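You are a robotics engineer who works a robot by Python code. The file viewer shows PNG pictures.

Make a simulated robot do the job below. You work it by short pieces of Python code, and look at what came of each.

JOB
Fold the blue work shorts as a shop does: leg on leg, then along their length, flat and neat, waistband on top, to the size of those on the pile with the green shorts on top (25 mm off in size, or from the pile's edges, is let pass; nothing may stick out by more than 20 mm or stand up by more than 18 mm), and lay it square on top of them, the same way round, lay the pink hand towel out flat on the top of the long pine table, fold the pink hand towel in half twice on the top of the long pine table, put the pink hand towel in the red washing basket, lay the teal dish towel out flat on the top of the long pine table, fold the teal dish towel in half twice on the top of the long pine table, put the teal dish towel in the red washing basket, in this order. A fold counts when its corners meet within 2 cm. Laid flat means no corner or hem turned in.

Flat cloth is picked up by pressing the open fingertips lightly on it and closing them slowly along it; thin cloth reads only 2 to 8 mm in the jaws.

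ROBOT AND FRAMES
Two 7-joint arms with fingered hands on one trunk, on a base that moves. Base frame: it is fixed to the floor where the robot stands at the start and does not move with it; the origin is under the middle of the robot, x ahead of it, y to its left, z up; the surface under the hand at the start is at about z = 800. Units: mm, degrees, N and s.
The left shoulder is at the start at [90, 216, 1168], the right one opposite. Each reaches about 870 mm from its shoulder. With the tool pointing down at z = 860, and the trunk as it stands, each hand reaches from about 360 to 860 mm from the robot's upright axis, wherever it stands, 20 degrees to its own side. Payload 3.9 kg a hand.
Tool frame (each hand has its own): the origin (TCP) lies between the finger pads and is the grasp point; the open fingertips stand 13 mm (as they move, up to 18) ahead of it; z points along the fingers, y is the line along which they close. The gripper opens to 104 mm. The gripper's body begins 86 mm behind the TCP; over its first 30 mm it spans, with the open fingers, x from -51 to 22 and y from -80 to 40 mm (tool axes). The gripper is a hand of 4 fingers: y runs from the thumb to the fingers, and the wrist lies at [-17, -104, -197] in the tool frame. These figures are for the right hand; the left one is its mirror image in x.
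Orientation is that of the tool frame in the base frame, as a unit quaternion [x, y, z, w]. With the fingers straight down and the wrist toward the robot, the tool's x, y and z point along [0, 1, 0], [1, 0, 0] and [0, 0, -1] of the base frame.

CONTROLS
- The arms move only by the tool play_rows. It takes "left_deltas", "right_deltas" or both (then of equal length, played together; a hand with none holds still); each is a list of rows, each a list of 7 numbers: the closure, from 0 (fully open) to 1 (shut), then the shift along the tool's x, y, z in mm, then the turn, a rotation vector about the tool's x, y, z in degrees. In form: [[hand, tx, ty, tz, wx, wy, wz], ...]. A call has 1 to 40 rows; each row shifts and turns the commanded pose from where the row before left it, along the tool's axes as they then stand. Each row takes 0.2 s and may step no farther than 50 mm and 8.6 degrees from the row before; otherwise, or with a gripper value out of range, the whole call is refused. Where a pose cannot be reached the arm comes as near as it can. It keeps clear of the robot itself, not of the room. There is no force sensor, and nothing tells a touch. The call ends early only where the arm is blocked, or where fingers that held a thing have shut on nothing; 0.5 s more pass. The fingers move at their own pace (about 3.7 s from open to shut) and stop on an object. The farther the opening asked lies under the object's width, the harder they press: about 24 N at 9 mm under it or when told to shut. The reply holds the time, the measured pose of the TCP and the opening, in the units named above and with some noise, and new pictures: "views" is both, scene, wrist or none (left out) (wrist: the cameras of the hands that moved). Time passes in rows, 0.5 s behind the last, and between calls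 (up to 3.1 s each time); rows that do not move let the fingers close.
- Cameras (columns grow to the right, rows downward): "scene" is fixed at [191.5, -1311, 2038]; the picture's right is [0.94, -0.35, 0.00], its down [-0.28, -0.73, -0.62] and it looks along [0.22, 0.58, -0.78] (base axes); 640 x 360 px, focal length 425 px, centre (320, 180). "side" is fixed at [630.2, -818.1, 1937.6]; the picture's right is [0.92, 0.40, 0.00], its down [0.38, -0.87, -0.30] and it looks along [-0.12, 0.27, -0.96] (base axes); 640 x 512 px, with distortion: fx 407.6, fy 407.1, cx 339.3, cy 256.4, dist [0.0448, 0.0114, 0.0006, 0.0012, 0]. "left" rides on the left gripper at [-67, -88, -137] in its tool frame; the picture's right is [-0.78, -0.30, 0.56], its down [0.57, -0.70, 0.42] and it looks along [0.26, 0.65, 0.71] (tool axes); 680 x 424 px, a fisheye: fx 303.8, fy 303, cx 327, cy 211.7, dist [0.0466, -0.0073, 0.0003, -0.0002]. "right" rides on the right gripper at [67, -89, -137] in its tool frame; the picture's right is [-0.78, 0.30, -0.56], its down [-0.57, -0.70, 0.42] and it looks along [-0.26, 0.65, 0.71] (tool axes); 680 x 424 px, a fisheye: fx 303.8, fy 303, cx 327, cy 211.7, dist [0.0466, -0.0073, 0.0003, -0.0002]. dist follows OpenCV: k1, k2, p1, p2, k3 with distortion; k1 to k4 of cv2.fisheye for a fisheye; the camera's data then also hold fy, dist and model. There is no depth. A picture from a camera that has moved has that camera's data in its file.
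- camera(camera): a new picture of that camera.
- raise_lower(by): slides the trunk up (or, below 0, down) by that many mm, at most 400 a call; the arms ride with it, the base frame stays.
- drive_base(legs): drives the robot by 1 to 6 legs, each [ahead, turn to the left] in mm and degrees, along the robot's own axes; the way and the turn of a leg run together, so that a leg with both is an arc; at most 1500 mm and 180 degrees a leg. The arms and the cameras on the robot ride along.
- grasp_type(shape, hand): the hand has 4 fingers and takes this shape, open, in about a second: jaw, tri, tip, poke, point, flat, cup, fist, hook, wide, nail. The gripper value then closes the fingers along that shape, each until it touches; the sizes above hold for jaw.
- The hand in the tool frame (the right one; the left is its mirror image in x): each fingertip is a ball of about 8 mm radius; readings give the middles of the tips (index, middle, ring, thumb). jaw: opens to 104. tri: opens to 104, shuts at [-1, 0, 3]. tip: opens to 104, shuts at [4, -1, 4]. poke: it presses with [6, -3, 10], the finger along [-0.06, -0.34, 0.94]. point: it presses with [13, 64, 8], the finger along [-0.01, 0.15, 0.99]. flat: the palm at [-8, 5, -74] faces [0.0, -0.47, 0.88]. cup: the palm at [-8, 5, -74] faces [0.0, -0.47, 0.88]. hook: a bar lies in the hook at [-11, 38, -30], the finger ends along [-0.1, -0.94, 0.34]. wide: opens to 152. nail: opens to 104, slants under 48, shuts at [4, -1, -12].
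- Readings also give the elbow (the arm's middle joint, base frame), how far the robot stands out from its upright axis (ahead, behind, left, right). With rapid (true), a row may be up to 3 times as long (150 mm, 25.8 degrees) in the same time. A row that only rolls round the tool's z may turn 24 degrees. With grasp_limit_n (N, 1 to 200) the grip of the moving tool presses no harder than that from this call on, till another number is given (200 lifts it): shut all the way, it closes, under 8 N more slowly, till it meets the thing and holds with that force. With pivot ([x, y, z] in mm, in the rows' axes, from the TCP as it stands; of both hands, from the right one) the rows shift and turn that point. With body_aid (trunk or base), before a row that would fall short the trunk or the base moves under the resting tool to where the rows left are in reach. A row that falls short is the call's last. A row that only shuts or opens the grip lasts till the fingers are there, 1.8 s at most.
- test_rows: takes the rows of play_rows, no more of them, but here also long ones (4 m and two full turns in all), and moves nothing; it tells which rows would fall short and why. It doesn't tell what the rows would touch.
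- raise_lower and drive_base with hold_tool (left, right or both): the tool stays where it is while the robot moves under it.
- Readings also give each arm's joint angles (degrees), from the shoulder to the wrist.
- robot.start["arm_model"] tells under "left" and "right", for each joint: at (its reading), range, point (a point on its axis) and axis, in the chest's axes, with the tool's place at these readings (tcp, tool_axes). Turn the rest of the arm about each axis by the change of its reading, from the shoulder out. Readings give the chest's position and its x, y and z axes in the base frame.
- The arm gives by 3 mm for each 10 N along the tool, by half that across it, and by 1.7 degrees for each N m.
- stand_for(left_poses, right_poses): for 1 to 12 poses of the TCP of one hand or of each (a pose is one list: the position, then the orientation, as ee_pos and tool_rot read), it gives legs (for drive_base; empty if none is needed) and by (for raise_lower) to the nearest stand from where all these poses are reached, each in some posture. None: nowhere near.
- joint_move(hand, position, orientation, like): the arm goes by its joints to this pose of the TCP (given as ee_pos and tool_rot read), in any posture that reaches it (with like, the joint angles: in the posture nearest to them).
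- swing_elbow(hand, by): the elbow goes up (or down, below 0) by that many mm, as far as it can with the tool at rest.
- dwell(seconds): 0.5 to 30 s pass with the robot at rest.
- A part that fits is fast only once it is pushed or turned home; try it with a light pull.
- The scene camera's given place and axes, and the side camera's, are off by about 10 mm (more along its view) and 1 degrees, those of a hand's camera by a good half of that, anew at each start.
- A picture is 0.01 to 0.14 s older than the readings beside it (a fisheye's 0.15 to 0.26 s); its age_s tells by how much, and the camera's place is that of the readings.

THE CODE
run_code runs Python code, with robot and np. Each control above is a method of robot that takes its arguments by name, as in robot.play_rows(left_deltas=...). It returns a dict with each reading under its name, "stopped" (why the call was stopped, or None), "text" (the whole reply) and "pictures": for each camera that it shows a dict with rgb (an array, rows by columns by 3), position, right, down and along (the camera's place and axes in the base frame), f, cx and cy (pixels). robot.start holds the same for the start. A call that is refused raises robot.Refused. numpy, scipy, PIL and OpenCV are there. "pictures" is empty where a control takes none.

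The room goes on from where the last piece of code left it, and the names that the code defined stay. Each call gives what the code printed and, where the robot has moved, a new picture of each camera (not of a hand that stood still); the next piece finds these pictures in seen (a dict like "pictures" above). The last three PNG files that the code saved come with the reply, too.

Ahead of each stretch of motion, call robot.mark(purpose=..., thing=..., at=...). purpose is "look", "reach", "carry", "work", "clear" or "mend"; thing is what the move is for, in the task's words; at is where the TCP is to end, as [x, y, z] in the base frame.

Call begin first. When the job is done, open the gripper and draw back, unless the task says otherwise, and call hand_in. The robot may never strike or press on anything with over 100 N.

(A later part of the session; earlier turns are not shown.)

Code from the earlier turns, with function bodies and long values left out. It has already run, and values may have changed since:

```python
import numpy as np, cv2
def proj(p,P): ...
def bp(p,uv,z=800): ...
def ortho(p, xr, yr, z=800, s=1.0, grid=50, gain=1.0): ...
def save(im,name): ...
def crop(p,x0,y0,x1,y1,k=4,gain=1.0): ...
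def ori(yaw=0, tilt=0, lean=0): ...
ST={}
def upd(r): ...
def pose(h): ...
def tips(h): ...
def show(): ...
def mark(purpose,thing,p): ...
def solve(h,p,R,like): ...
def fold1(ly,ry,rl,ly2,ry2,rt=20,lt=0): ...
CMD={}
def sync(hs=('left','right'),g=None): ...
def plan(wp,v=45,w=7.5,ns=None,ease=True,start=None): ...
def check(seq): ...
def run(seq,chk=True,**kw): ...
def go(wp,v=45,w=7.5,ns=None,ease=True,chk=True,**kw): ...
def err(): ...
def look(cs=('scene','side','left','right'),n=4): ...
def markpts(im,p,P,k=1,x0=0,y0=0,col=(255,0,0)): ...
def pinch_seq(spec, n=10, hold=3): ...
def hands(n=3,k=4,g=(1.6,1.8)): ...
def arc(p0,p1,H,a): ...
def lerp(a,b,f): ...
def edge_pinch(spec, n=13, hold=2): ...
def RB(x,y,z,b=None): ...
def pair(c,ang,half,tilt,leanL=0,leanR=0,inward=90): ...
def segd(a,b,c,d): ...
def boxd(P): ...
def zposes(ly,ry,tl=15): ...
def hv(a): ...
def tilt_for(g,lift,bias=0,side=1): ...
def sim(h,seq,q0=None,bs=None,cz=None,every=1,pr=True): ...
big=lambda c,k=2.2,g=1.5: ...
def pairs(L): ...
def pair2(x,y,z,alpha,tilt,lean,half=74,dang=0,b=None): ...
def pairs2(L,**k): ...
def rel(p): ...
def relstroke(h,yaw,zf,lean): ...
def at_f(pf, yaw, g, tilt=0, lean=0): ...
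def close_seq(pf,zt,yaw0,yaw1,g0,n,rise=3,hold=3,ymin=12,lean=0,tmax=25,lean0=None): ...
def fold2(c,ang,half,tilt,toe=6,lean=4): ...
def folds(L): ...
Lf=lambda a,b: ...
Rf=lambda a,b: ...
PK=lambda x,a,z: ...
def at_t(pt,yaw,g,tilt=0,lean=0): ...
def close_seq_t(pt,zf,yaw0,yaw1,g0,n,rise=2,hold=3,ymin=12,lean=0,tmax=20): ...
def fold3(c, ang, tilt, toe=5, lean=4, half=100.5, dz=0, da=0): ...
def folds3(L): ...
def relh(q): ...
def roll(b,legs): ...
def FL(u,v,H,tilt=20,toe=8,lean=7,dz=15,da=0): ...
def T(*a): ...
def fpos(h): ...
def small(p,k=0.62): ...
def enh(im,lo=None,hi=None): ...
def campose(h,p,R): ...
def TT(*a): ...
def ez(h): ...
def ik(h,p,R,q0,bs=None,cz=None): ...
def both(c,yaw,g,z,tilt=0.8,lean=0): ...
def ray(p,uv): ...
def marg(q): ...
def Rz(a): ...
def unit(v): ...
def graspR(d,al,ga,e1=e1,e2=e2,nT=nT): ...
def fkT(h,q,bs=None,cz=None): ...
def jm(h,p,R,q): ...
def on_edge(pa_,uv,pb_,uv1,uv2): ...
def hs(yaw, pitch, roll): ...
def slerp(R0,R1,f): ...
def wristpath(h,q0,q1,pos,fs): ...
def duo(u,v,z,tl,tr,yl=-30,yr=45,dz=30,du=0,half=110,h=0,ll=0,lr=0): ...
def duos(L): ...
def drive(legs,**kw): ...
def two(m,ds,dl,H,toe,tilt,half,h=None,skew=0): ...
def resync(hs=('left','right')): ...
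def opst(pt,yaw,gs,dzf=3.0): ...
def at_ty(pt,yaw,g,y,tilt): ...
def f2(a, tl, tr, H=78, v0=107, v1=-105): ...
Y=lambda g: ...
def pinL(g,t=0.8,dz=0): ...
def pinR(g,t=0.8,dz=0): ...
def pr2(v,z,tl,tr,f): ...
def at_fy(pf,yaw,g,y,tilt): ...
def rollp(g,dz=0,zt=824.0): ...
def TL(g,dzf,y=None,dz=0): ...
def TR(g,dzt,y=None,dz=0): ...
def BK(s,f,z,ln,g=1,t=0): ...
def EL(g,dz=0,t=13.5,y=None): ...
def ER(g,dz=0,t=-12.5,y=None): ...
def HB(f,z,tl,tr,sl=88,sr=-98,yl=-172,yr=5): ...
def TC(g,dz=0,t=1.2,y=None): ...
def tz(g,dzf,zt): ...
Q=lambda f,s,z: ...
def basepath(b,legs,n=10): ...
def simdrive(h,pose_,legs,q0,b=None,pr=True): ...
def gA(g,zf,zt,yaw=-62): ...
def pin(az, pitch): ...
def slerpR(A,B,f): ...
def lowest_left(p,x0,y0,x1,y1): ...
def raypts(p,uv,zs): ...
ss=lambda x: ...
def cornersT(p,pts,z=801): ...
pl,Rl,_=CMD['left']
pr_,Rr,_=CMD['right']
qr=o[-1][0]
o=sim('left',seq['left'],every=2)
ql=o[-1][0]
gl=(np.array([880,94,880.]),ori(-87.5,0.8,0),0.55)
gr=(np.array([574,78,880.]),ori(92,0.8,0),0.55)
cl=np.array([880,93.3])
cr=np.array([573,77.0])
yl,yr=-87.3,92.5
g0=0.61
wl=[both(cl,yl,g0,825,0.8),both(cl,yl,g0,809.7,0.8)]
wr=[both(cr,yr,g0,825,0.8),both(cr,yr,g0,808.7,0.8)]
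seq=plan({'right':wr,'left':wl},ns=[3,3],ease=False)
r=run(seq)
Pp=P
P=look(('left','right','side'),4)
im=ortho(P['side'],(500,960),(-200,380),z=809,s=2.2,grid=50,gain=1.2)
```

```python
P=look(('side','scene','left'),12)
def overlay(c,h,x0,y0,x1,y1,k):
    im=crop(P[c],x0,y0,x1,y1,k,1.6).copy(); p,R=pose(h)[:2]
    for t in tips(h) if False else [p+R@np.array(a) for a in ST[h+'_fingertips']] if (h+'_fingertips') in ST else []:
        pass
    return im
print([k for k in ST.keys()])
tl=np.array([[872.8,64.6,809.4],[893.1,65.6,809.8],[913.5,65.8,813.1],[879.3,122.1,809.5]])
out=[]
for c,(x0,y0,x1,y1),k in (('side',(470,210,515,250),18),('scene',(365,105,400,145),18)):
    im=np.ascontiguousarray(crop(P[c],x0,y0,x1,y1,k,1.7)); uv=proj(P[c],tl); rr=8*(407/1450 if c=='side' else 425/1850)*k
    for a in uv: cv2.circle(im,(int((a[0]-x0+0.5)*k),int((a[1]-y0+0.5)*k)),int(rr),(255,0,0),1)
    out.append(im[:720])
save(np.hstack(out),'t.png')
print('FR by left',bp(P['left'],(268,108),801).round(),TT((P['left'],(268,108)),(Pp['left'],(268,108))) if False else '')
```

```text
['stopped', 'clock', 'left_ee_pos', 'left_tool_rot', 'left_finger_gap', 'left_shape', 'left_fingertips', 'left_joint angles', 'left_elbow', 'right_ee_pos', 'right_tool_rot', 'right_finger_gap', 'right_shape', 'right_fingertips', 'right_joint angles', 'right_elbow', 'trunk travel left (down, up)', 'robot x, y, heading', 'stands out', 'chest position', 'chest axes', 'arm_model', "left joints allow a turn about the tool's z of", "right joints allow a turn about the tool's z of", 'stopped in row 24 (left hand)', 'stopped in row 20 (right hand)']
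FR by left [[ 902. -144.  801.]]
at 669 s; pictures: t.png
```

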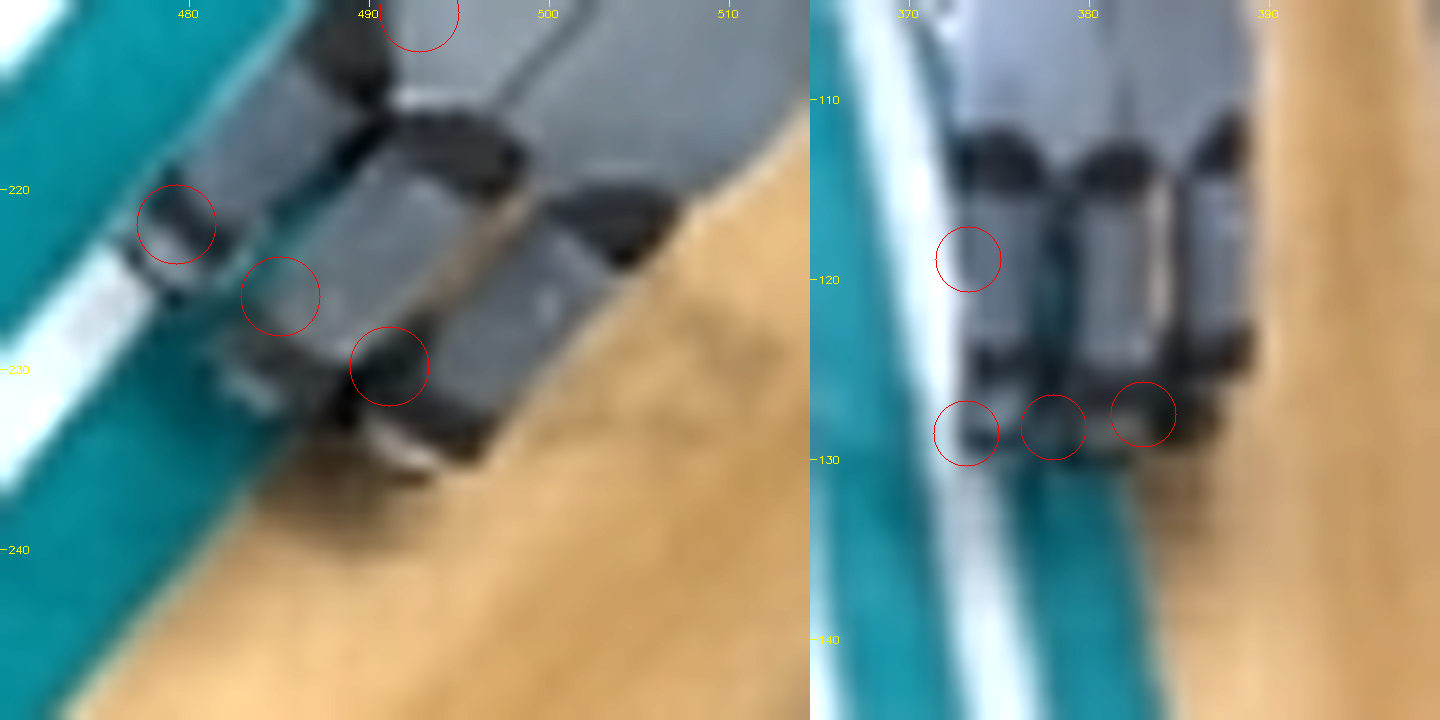

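```python
gs=[0.61,0.65,0.69,0.73,0.77,0.81,0.86,0.93,1,1,1]
dz=[0,0,0,0,0,0.2,0.5,0.9,1.2,1.2,1.2]
seq={'left':[both(cl,yl,g,809.0+d,0.8) for g,d in zip(gs,dz)],'right':[both(cr,yr,g,808.7+d,0.8) for g,d in zip(gs,dz)]}
mark('work','teal dish towel',seq['right'][-1][0])
r=run(seq,grasp_limit_n=15); show(); err()
Pp=P; P=look(('left','right','side'),3)
save(np.hstack([crop(P['left'],250,150,450,350,4,1.5),crop(P['right'],230,150,430,350,4,1.5)]),'l.png')
im=ortho(P['side'],(500,960),(-200,380),z=801,s=2.2,grid=50,gain=1.2); save(im,'o.png')
```

```text
t 674.5 stopped None base [ 246.2 -129.7   -0.3] chest z 1229.4
left [880.9  93.2 813.1] ypr [-87.1   1.   -0.2] gap 0.0 q [52.0, 37.0, -55.0, 30.0, -66.0, 72.0, 77.0] elb [ 565.  212. 1107.]
   tips [[-6.9, 4.9, 4.1], [11.5, 5.2, 4.5], [29.8, 4.5, 0.2], [0.2, -6.7, 1.4]]
right [573.1  77.2 815.7] ypr [92.3  0.7  0.5] gap 5.2 q [62.0, 19.0, -94.0, 104.0, 47.0, -39.0, 17.0] elb [ 589. -369. 1101.]
   tips [[8.0, 10.1, 2.6], [-10.8, 9.4, 3.6], [-30.5, 6.1, 1.9], [0.4, -2.1, 0.5]]
left cmd [880.   93.3 813.7] g 1.00 err [ 0.9 -0.1 -0.6] rot [-0.2 -0.2 -0.2] gap 0.0 
    tipsT [[874.3, 87.9, 809.1], [892.7, 88.5, 808.6], [910.9, 90.2, 812.9], [880.8, 99.9, 811.6]] 
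    tool [[-6.9, 4.9, 4.1], [11.5, 5.2, 4.5], [29.8, 4.5, 0.2], [0.2, -6.7, 1.4]]
right cmd [573.   77.  813.4] g 1.00 err [0.1 0.3 2.3] rot [0.1 0.5 0.3] gap 5.2 
    tipsT [[564.7, 87.0, 813.3], [583.5, 87.1, 812.1], [603.3, 84.6, 813.6], [572.8, 75.1, 815.2]] 
    tool [[8.0, 10.1, 2.6], [-10.8, 9.4, 3.6], [-30.5, 6.1, 1.9], [0.4, -2.1, 0.5]]
at 674 s; pictures: scene, right, left, side, l.png, o.png
```

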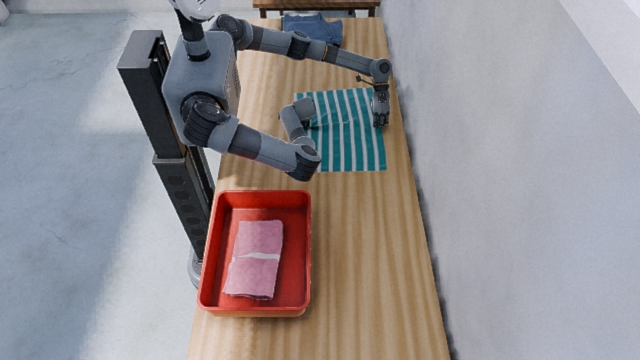

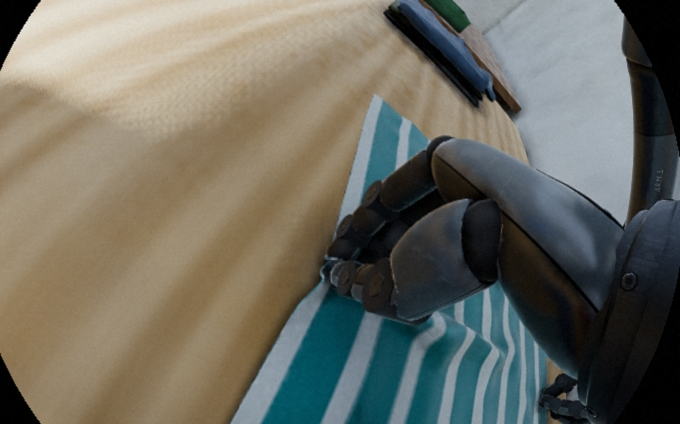

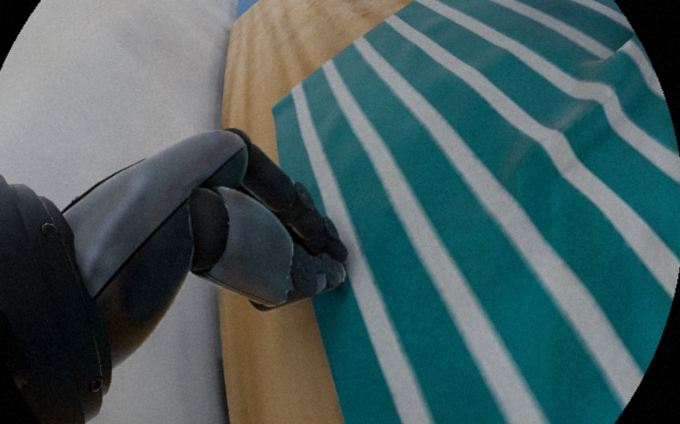

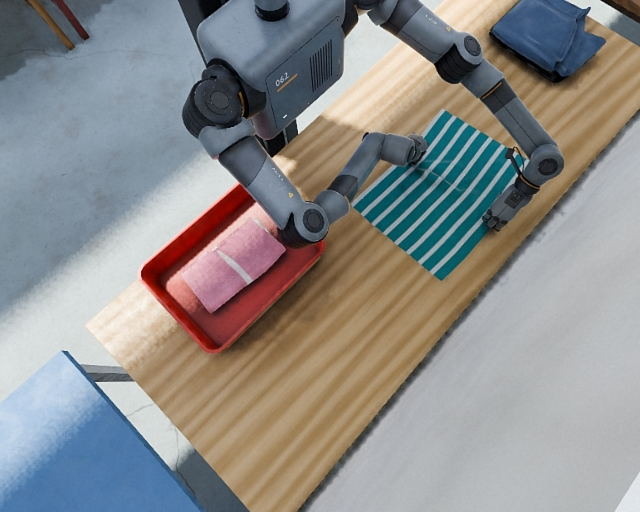

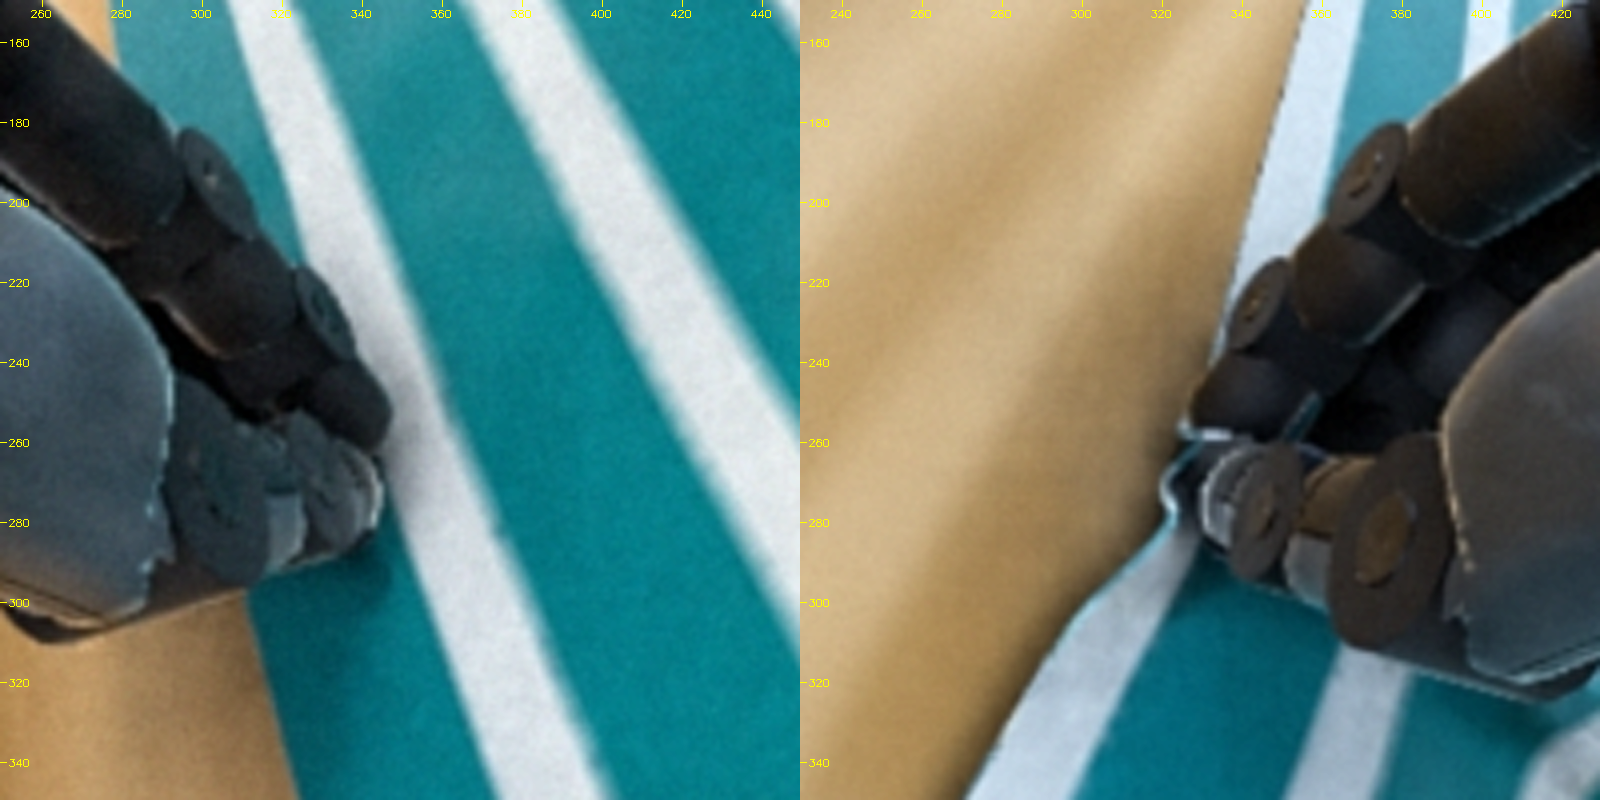

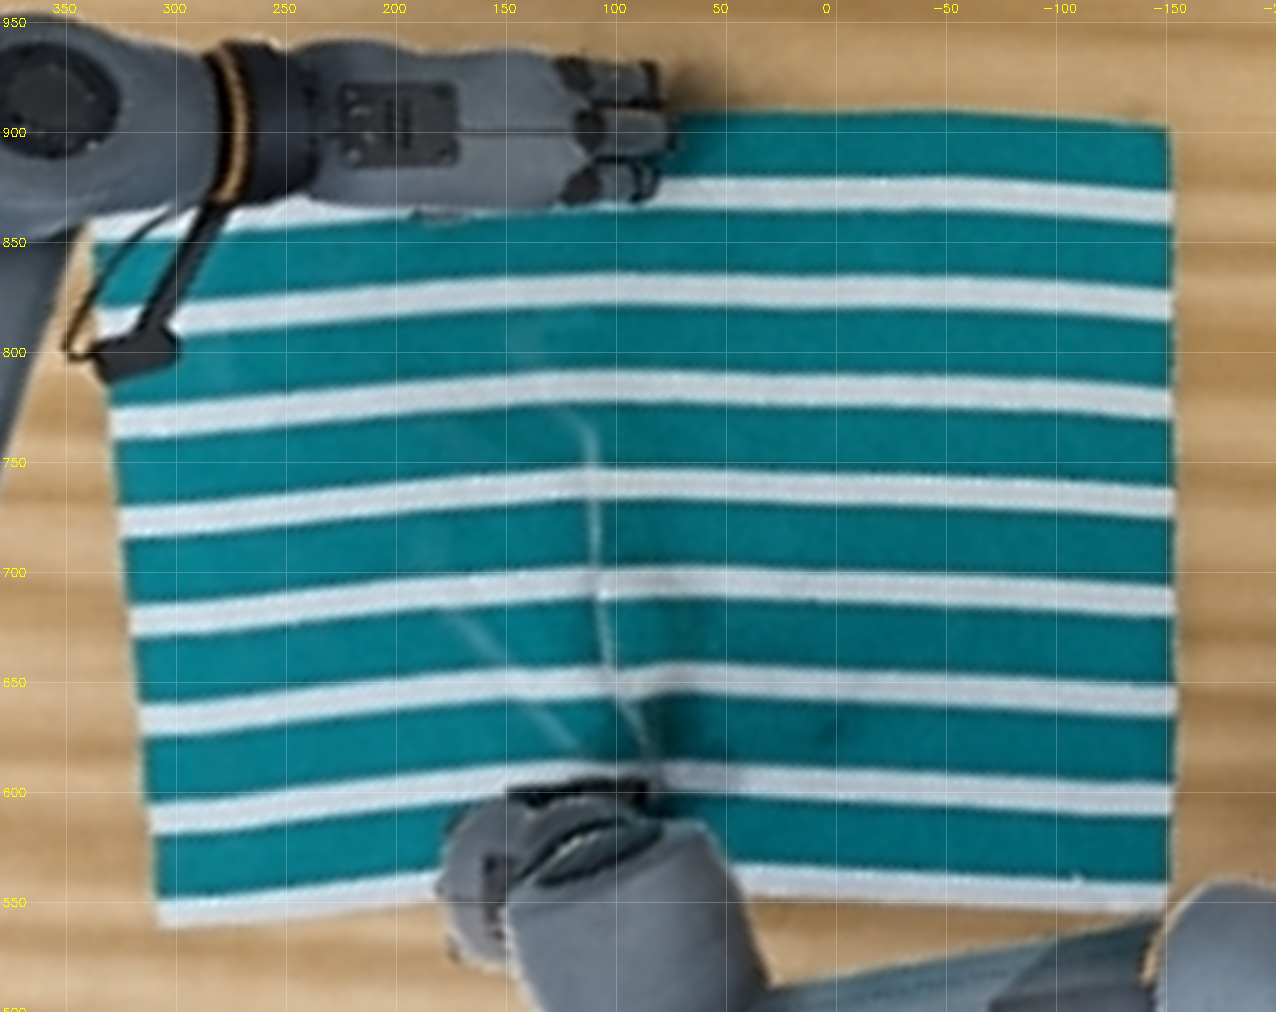

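```python
mark('mend','teal dish towel',np.r_[cl,810])
seq=plan({'left':[both(cl,yl,0.6,810,0.8),both(cl,yl,0.6,810,0.8),both(cl,yl,0.6,806.3,0.8)]},ns=[5,2,2],ease=False)
r=run(seq); err()
```

```text
left cmd [880.   93.3 809.8] g 0.60 err [ 1.2 -0.4  1.4] rot [-0.  -0.2 -0.2] gap 42.0 
    tipsT [[874.3, 63.6, 807.3], [893.8, 65.8, 807.3], [914.6, 66.5, 811.0], [879.9, 122.8, 808.4]] 
    tool [[-8.4, 28.9, 4.4], [11.2, 27.7, 4.3], [32.0, 28.2, 0.5], [0.2, -29.9, 2.4]]
right cmd [573.   77.  813.4] g 1.00 err [-0.3  0.1  2.4] rot [0.2 0.4 0.3] gap 5.2 
    tipsT [[564.3, 86.9, 813.4], [583.1, 87.0, 812.2], [602.9, 84.4, 813.7], [572.4, 75.0, 815.3]] 
    tool [[8.0, 10.1, 2.6], [-10.8, 9.4, 3.6], [-30.5, 6.1, 1.9], [0.4, -2.1, 0.5]]
at 678 s; pictures: scene, left, side
```

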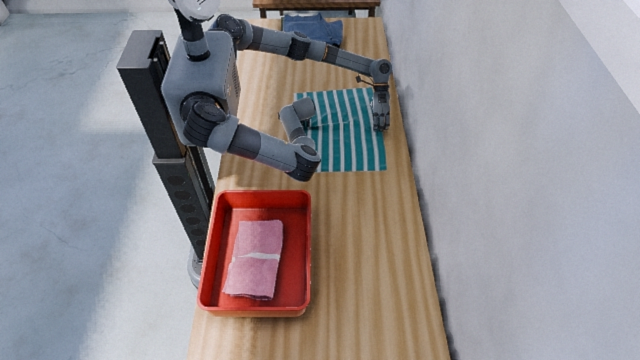

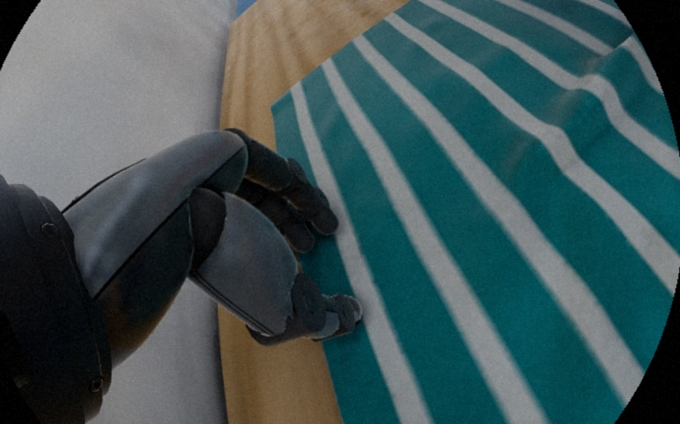

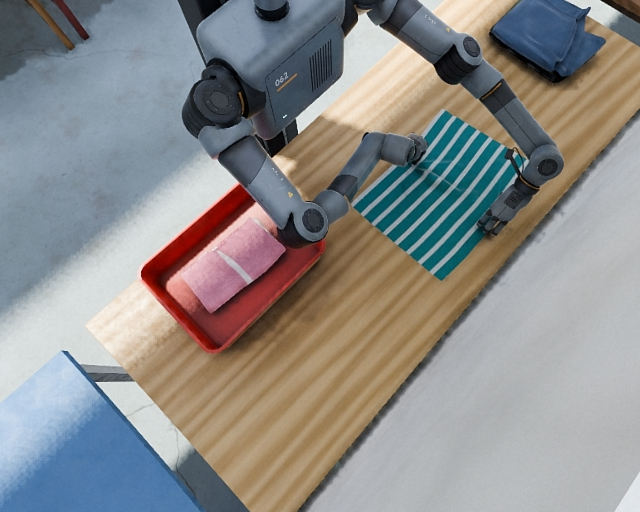

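```python
gs=[0.64,0.68,0.72,0.76,0.80,0.85,0.92,1,1,1]
dz=[0,0,0,0,0,0.2,0.6,1.0,1.2,1.2]
seq={'left':[both(cl,yl,g,806.4+d,0.8) for g,d in zip(gs,dz)]}
mark('work','teal dish towel',seq['left'][-1][0])
r=run(seq,grasp_limit_n=15); err()
Pp=P; P=look(('left','side'),3)
save(crop(P['left'],250,150,450,350,4,1.5),'l.png')
im=ortho(P['side'],(500,960),(-200,380),z=801,s=2.2,grid=50,gain=1.2); save(im,'o.png')
```

```text
left cmd [880.   93.3 811.1] g 1.00 err [ 0.4 -0.2 -0.5] rot [-0.2 -0.2 -0.2] gap 9.9 
    tipsT [[872.7, 81.7, 807.8], [892.1, 83.6, 808.9], [910.9, 85.4, 810.7], [879.8, 96.8, 810.6]] 
    tool [[-8.3, 11.0, 3.0], [11.2, 10.1, 1.8], [30.1, 9.3, -0.1], [-0.4, -3.7, -0.1]]
right cmd [573.   77.  813.4] g 1.00 err [0.1 0.3 2. ] rot [0.2 0.4 0.3] gap 5.2 
    tipsT [[564.7, 87.0, 813.0], [583.5, 87.1, 811.8], [603.3, 84.5, 813.3], [572.8, 75.1, 814.9]] 
    tool [[8.0, 10.1, 2.6], [-10.8, 9.4, 3.6], [-30.5, 6.1, 1.9], [0.4, -2.1, 0.5]]
at 681 s; pictures: scene, left, side, l.png, o.png
```

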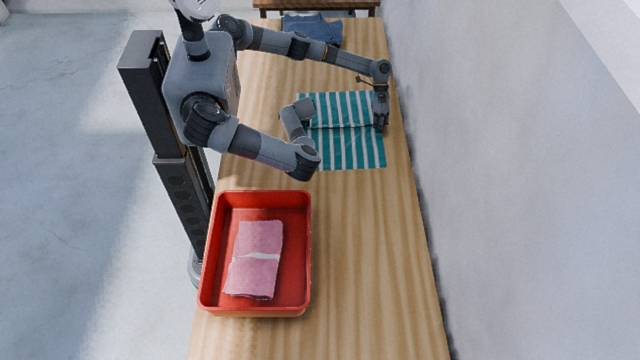

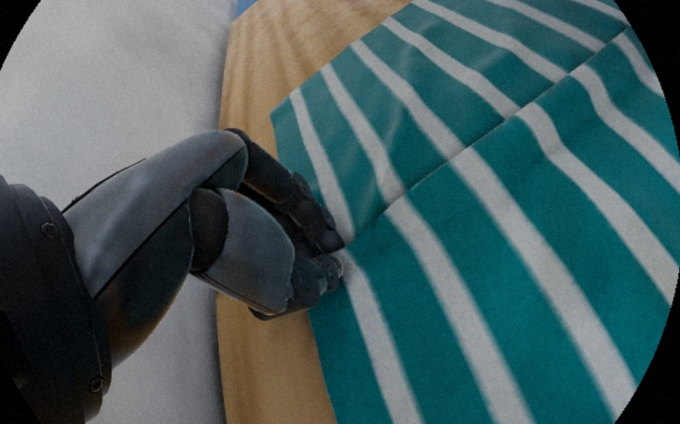

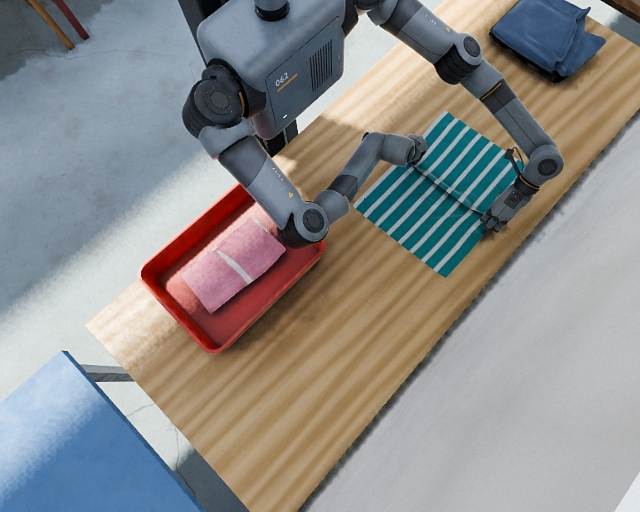

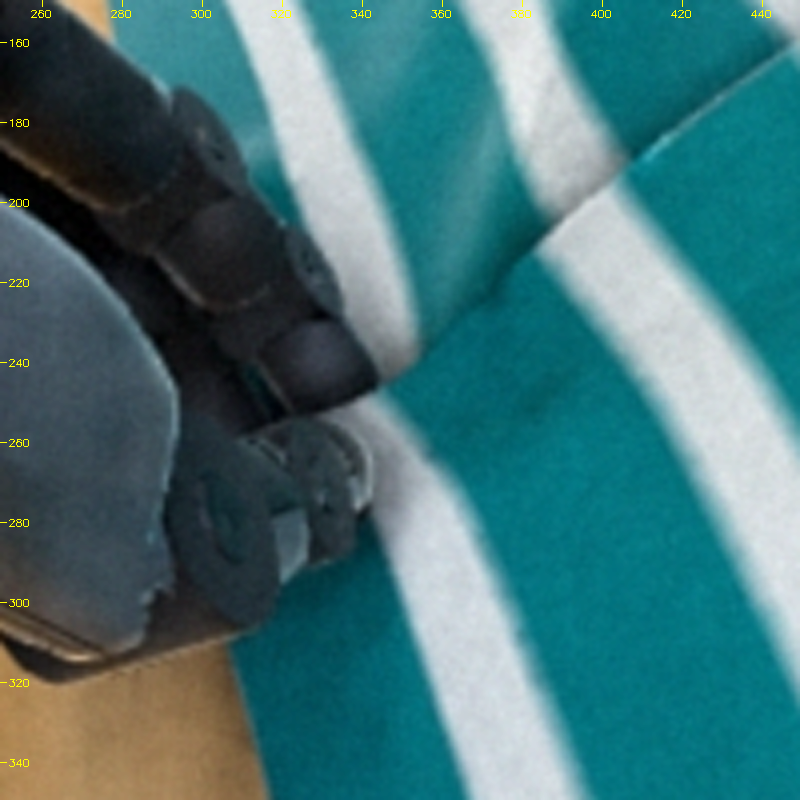

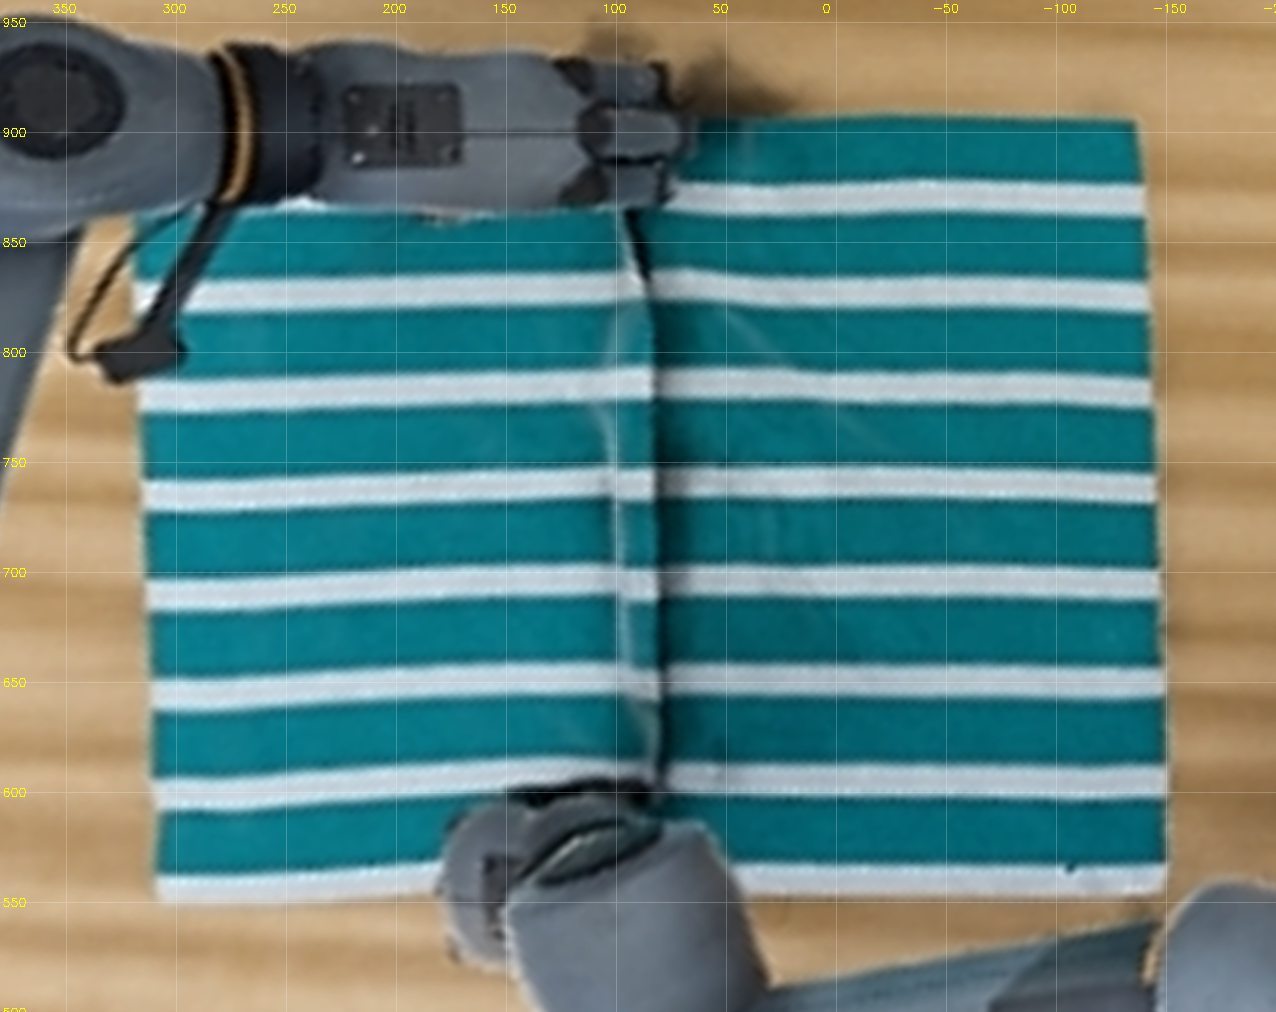

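```python
pl,Rl,_=CMD['left']; pr_,Rr,_=CMD['right']
def PR(v,z,ur=562,sp=309,dv=0,tl=0,tr=0,yw=0):
    return (np.array([ur+sp,v+dv,z]),ori(-90+yw,tl,0),1),(np.array([ur,v,z+1.5]),ori(90+yw,tr,0),1)
W_=[PR(77,850,572,308,16,0.8,0.8,2.6),PR(70,990,568,308.5,10,3,3,1.6),PR(30,1062,564,309,3,6,6,0.5),PR(-25,1078,562,309,0,8,8,0)]
seq=plan({'left':[w[0] for w in W_],'right':[w[1] for w in W_]},ns=[3,6,4,4],ease=False)
o=sim('right',seq['right'],every=4); o=sim('left',seq['left'],every=4); print(check(seq))
mark('work','teal dish towel',W_[-1][1][0])
r=run(seq); show()
Pp=P; P=look(('left','right','side','scene'),1)
save(np.hstack([big('left',1.2,1.3),big('right',1.2,1.3)]),'l.png');save(crop(P['side'],360,90,560,290,5,1.4),'s.png');save(crop(P['scene'],280,30,420,180,7,1.3),'c.png')
```

```text
0 [573.  77. 824.] e 0.0 [63, 19, -94, 105, 47, -39, 17] el [ 590. -370. 1105.] wr [ 594.  -29. 1019.] box 220.0
4 [571.  76. 893.] e 0.0 [68, 23, -89, 114, 52, -44, 20] el [ 603. -381. 1137.] wr [ 592.  -33. 1087.] box 215.0
8 [568.  70. 992.] e 0.0 [75, 28, -79, 123, 61, -50, 23] el [ 615. -395. 1185.] wr [ 588.  -44. 1182.] box 211.0
12 [ 564.   30. 1064.] e 0.0 [77, 39, -70, 134, 69, -52, 23] el [ 608. -445. 1216.] wr [ 582.  -94. 1248.] box 205.0
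16 [ 562.  -25. 1080.] e 0.0 [31, 11, -40, 140, 53, -99, 0] el [ 493. -372.  996.] wr [ 579. -156. 1260.] box 203.0
0 [880.  93. 822.] e 0.0 [52, 39, -55, 32, -66, 72, 78] el [ 562.  217. 1110.] wr [ 892.  201. 1017.] box 556.0
4 [879.  91. 892.] e 0.0 [53, 47, -53, 45, -66, 75, 87] el [ 556.  248. 1135.] wr [ 892.  201. 1085.] box 555.0
8 [876.  80. 990.] e 0.0 [58, 53, -51, 54, -65, 80, 96] el [ 555.  267. 1171.] wr [ 890.  195. 1181.] box 551.0
12 [ 873.   33. 1062.] e 0.0 [63, 53, -49, 58, -63, 82, 104] el [ 566.  260. 1192.] wr [ 889.  158. 1247.] box 537.0
16 [ 871.  -25. 1078.] e 0.0 [65, 49, -49, 60, -63, 79, 109] el [ 579.  241. 1193.] wr [ 888.  106. 1258.] box 523.0
None
t 685.3 stopped None base [ 246.1 -129.7   -0.3] chest z 1228.9
left [ 872.5  -24.7 1077.3] ypr [-89.8   7.8  -0.3] gap 2.3 q [65.0, 48.0, -49.0, 60.0, -64.0, 80.0, 109.0] elb [ 581.  240. 1191.]
   tips [[-8.1, 11.5, 4.2], [11.2, 8.1, 3.4], [30.2, 3.8, 0.2], [0.6, -2.8, 1.5]]
right [ 563.3  -24.2 1081.4] ypr [90.1  7.8  0.2] gap 5.2 q [73.0, 53.0, -64.0, 144.0, 77.0, -50.0, 19.0] elb [ 577. -506. 1228.]
   tips [[8.0, 10.1, 2.6], [-10.8, 9.4, 3.6], [-30.5, 6.1, 1.9], [0.4, -2.1, 0.5]]
at 687 s; pictures: scene, right, left, side, l.png, s.png, c.png
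```

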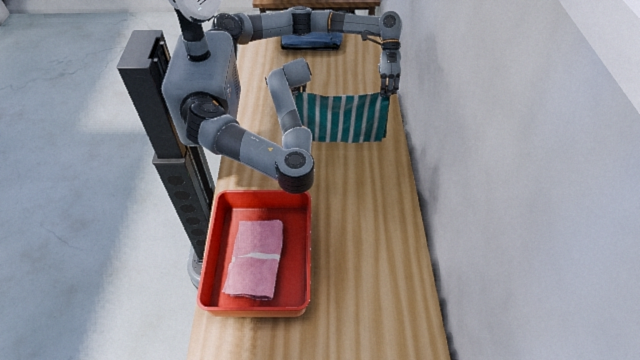

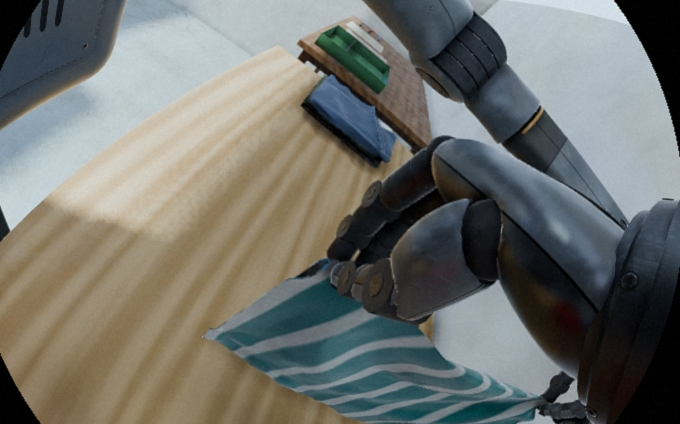

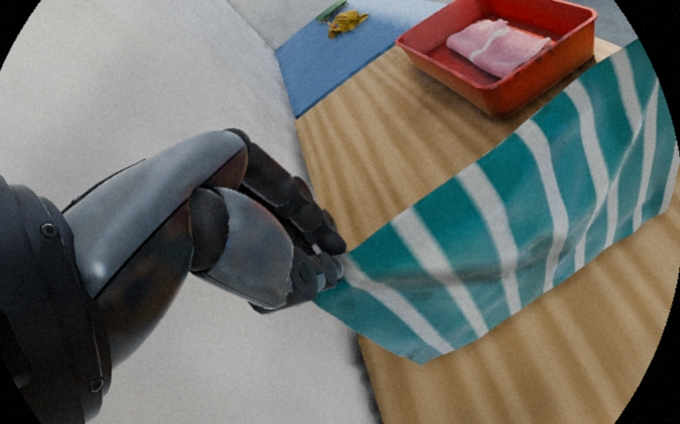

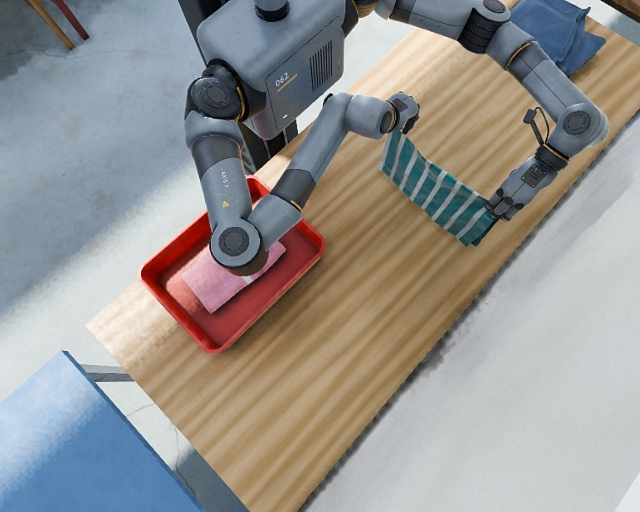

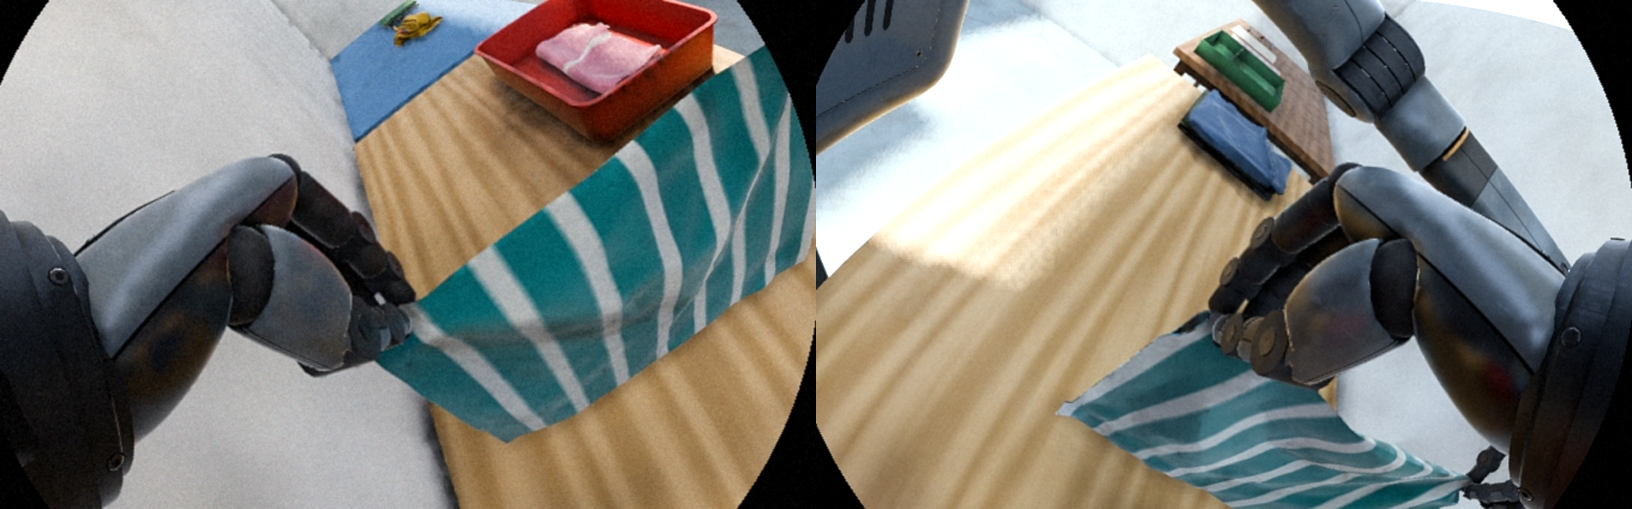

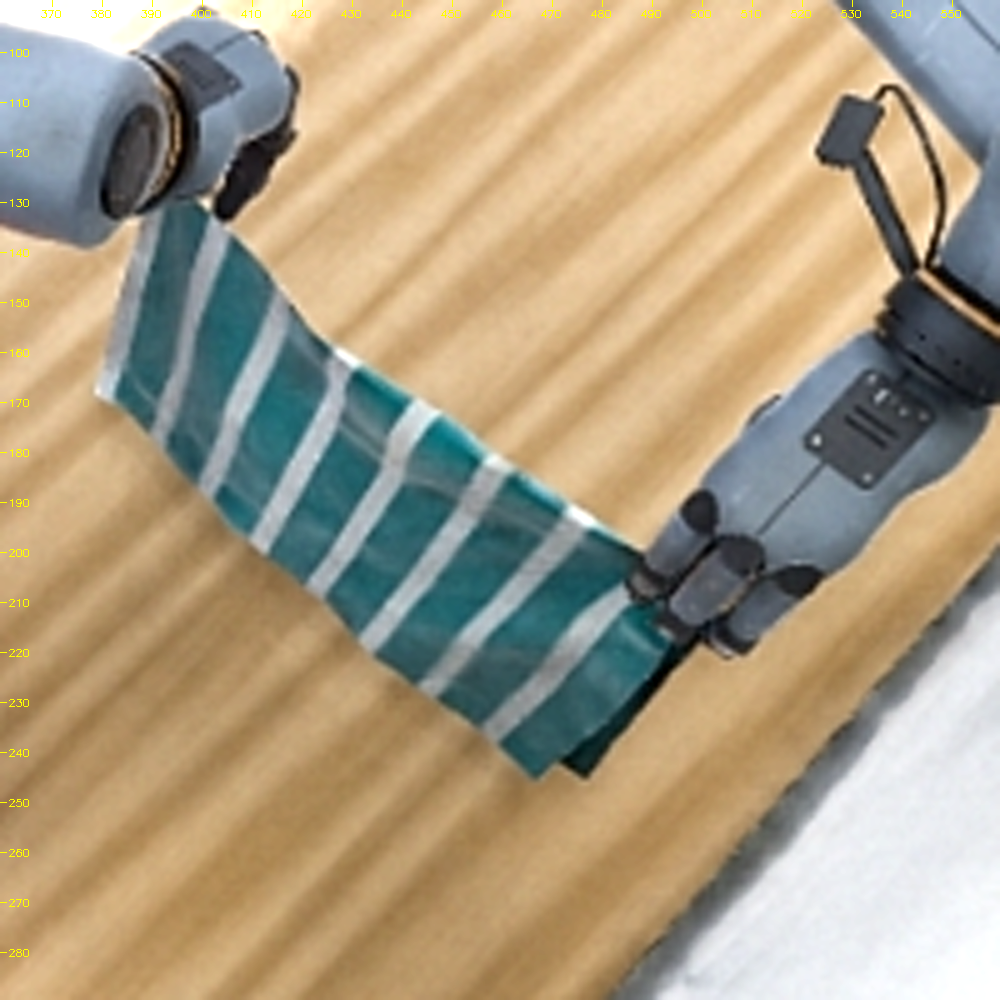

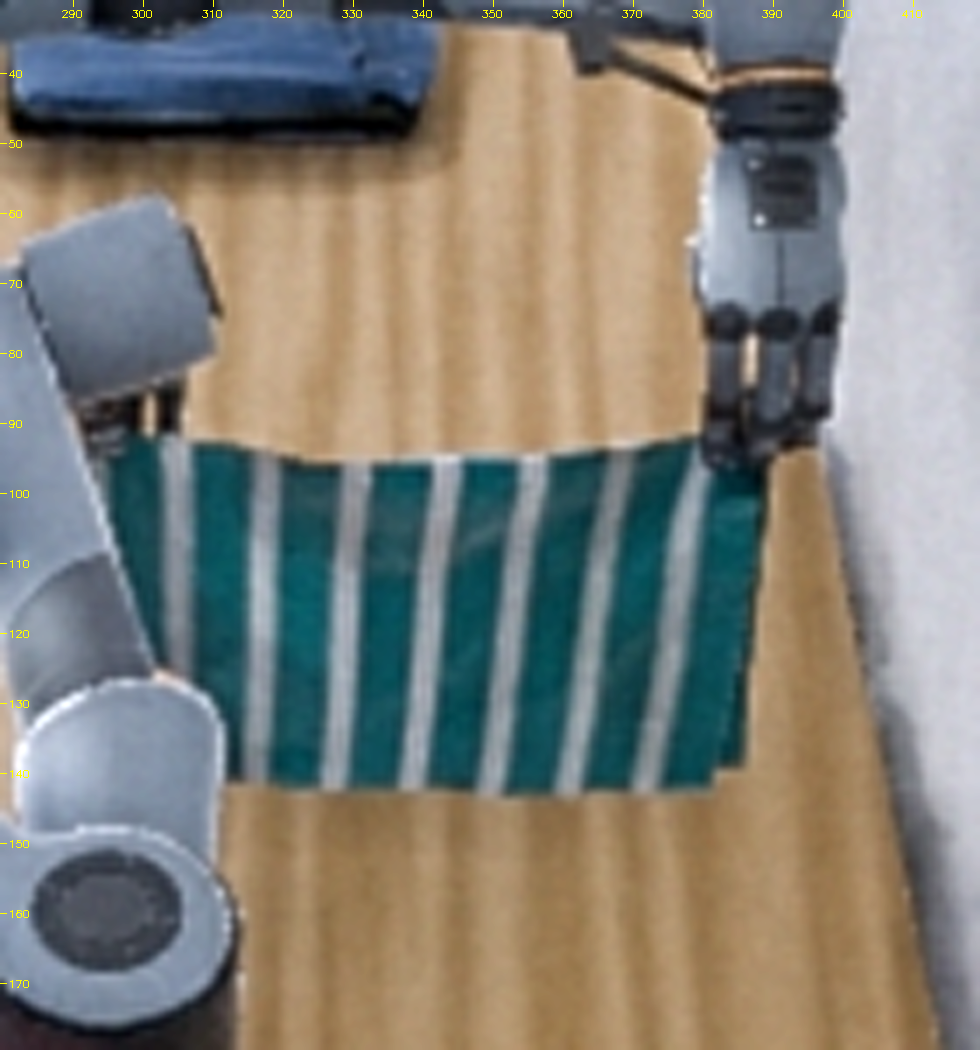

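```python
print('far R',T(('side',(467,245)),('scene',(381.5,143))))
print('far L',T(('side',(477,245)),('scene',(386,139.5))),T(('side',(477,245)),('left',(422,366))))
print('near R',T(('side',(378,168)),('right',(202.5,337))))
P2=look(('right','left','side'),3)
save(crop(P2['right'],180,240,360,400,7,1.5),'r.png'); save(crop(P2['side'],365,150,405,190,20,1.5),'s.png')
```

```text
far R (array([893., -23., 817.]), array([3.4, 3.4]))
far L (array([914.,  -2., 814.]), array([3.1, 3.1])) (array([908., -14., 839.]), array([2.4, 2.4]))
near R (array([540., -22., 842.]), array([2.7, 2.7]))
at 688 s; pictures: r.png, s.png
```

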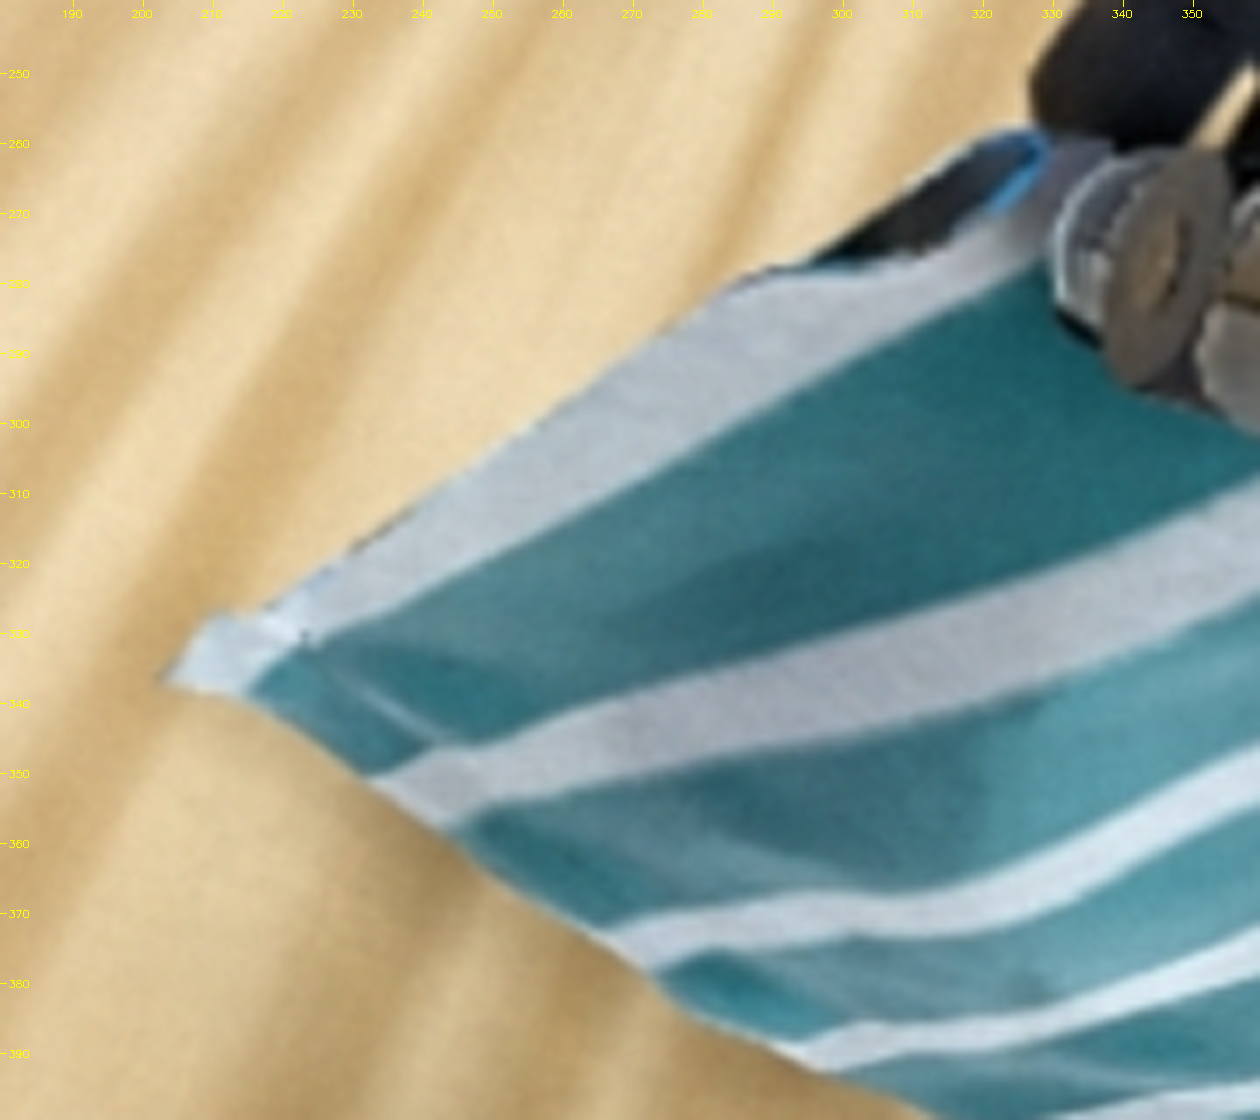

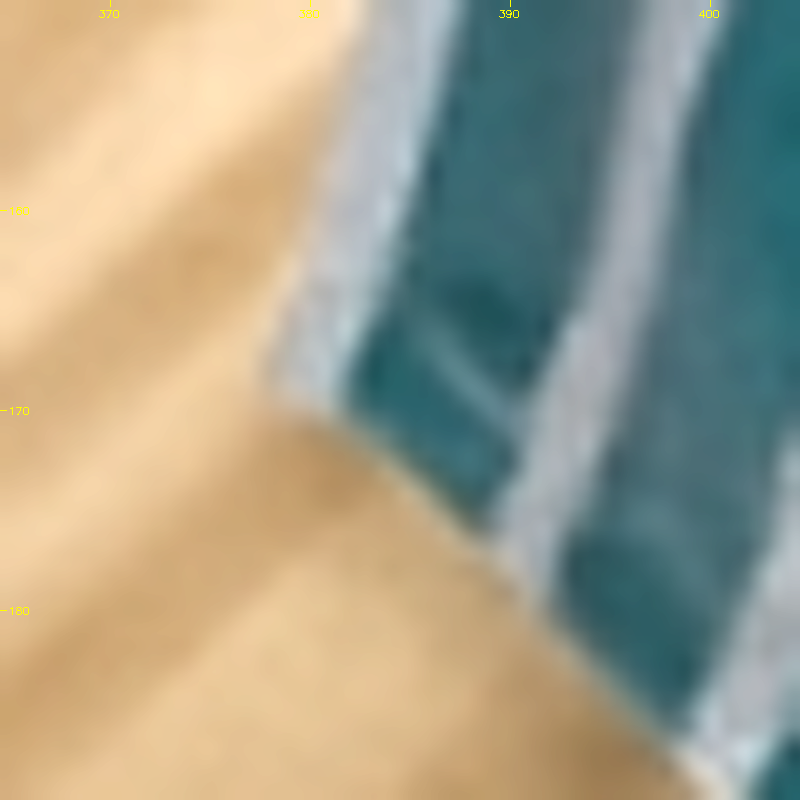

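```python
P=look(('side','scene','left'),6)
save(np.hstack([crop(P['side'],455,225,495,255,18,1.6),crop(P['scene'],365,122,405,152,18,1.6)]),'s.png')
for z in (830,840):
    print(z,'side',bp(P['side'],(467,245),z).round(),bp(P['side'],(477,245),z).round(),'scene',bp(P['scene'],(381.5,143),z).round(),bp(P['scene'],(386,139.5),z).round())
```

```text
830 side [[890. -28. 830.]] [[911.  -8. 830.]] scene [[893. -37. 830.]] [[913. -19. 830.]]
840 side [[890. -32. 840.]] [[911. -13. 840.]] scene [[891. -47. 840.]] [[911. -28. 840.]]
at 688 s; pictures: s.png
```

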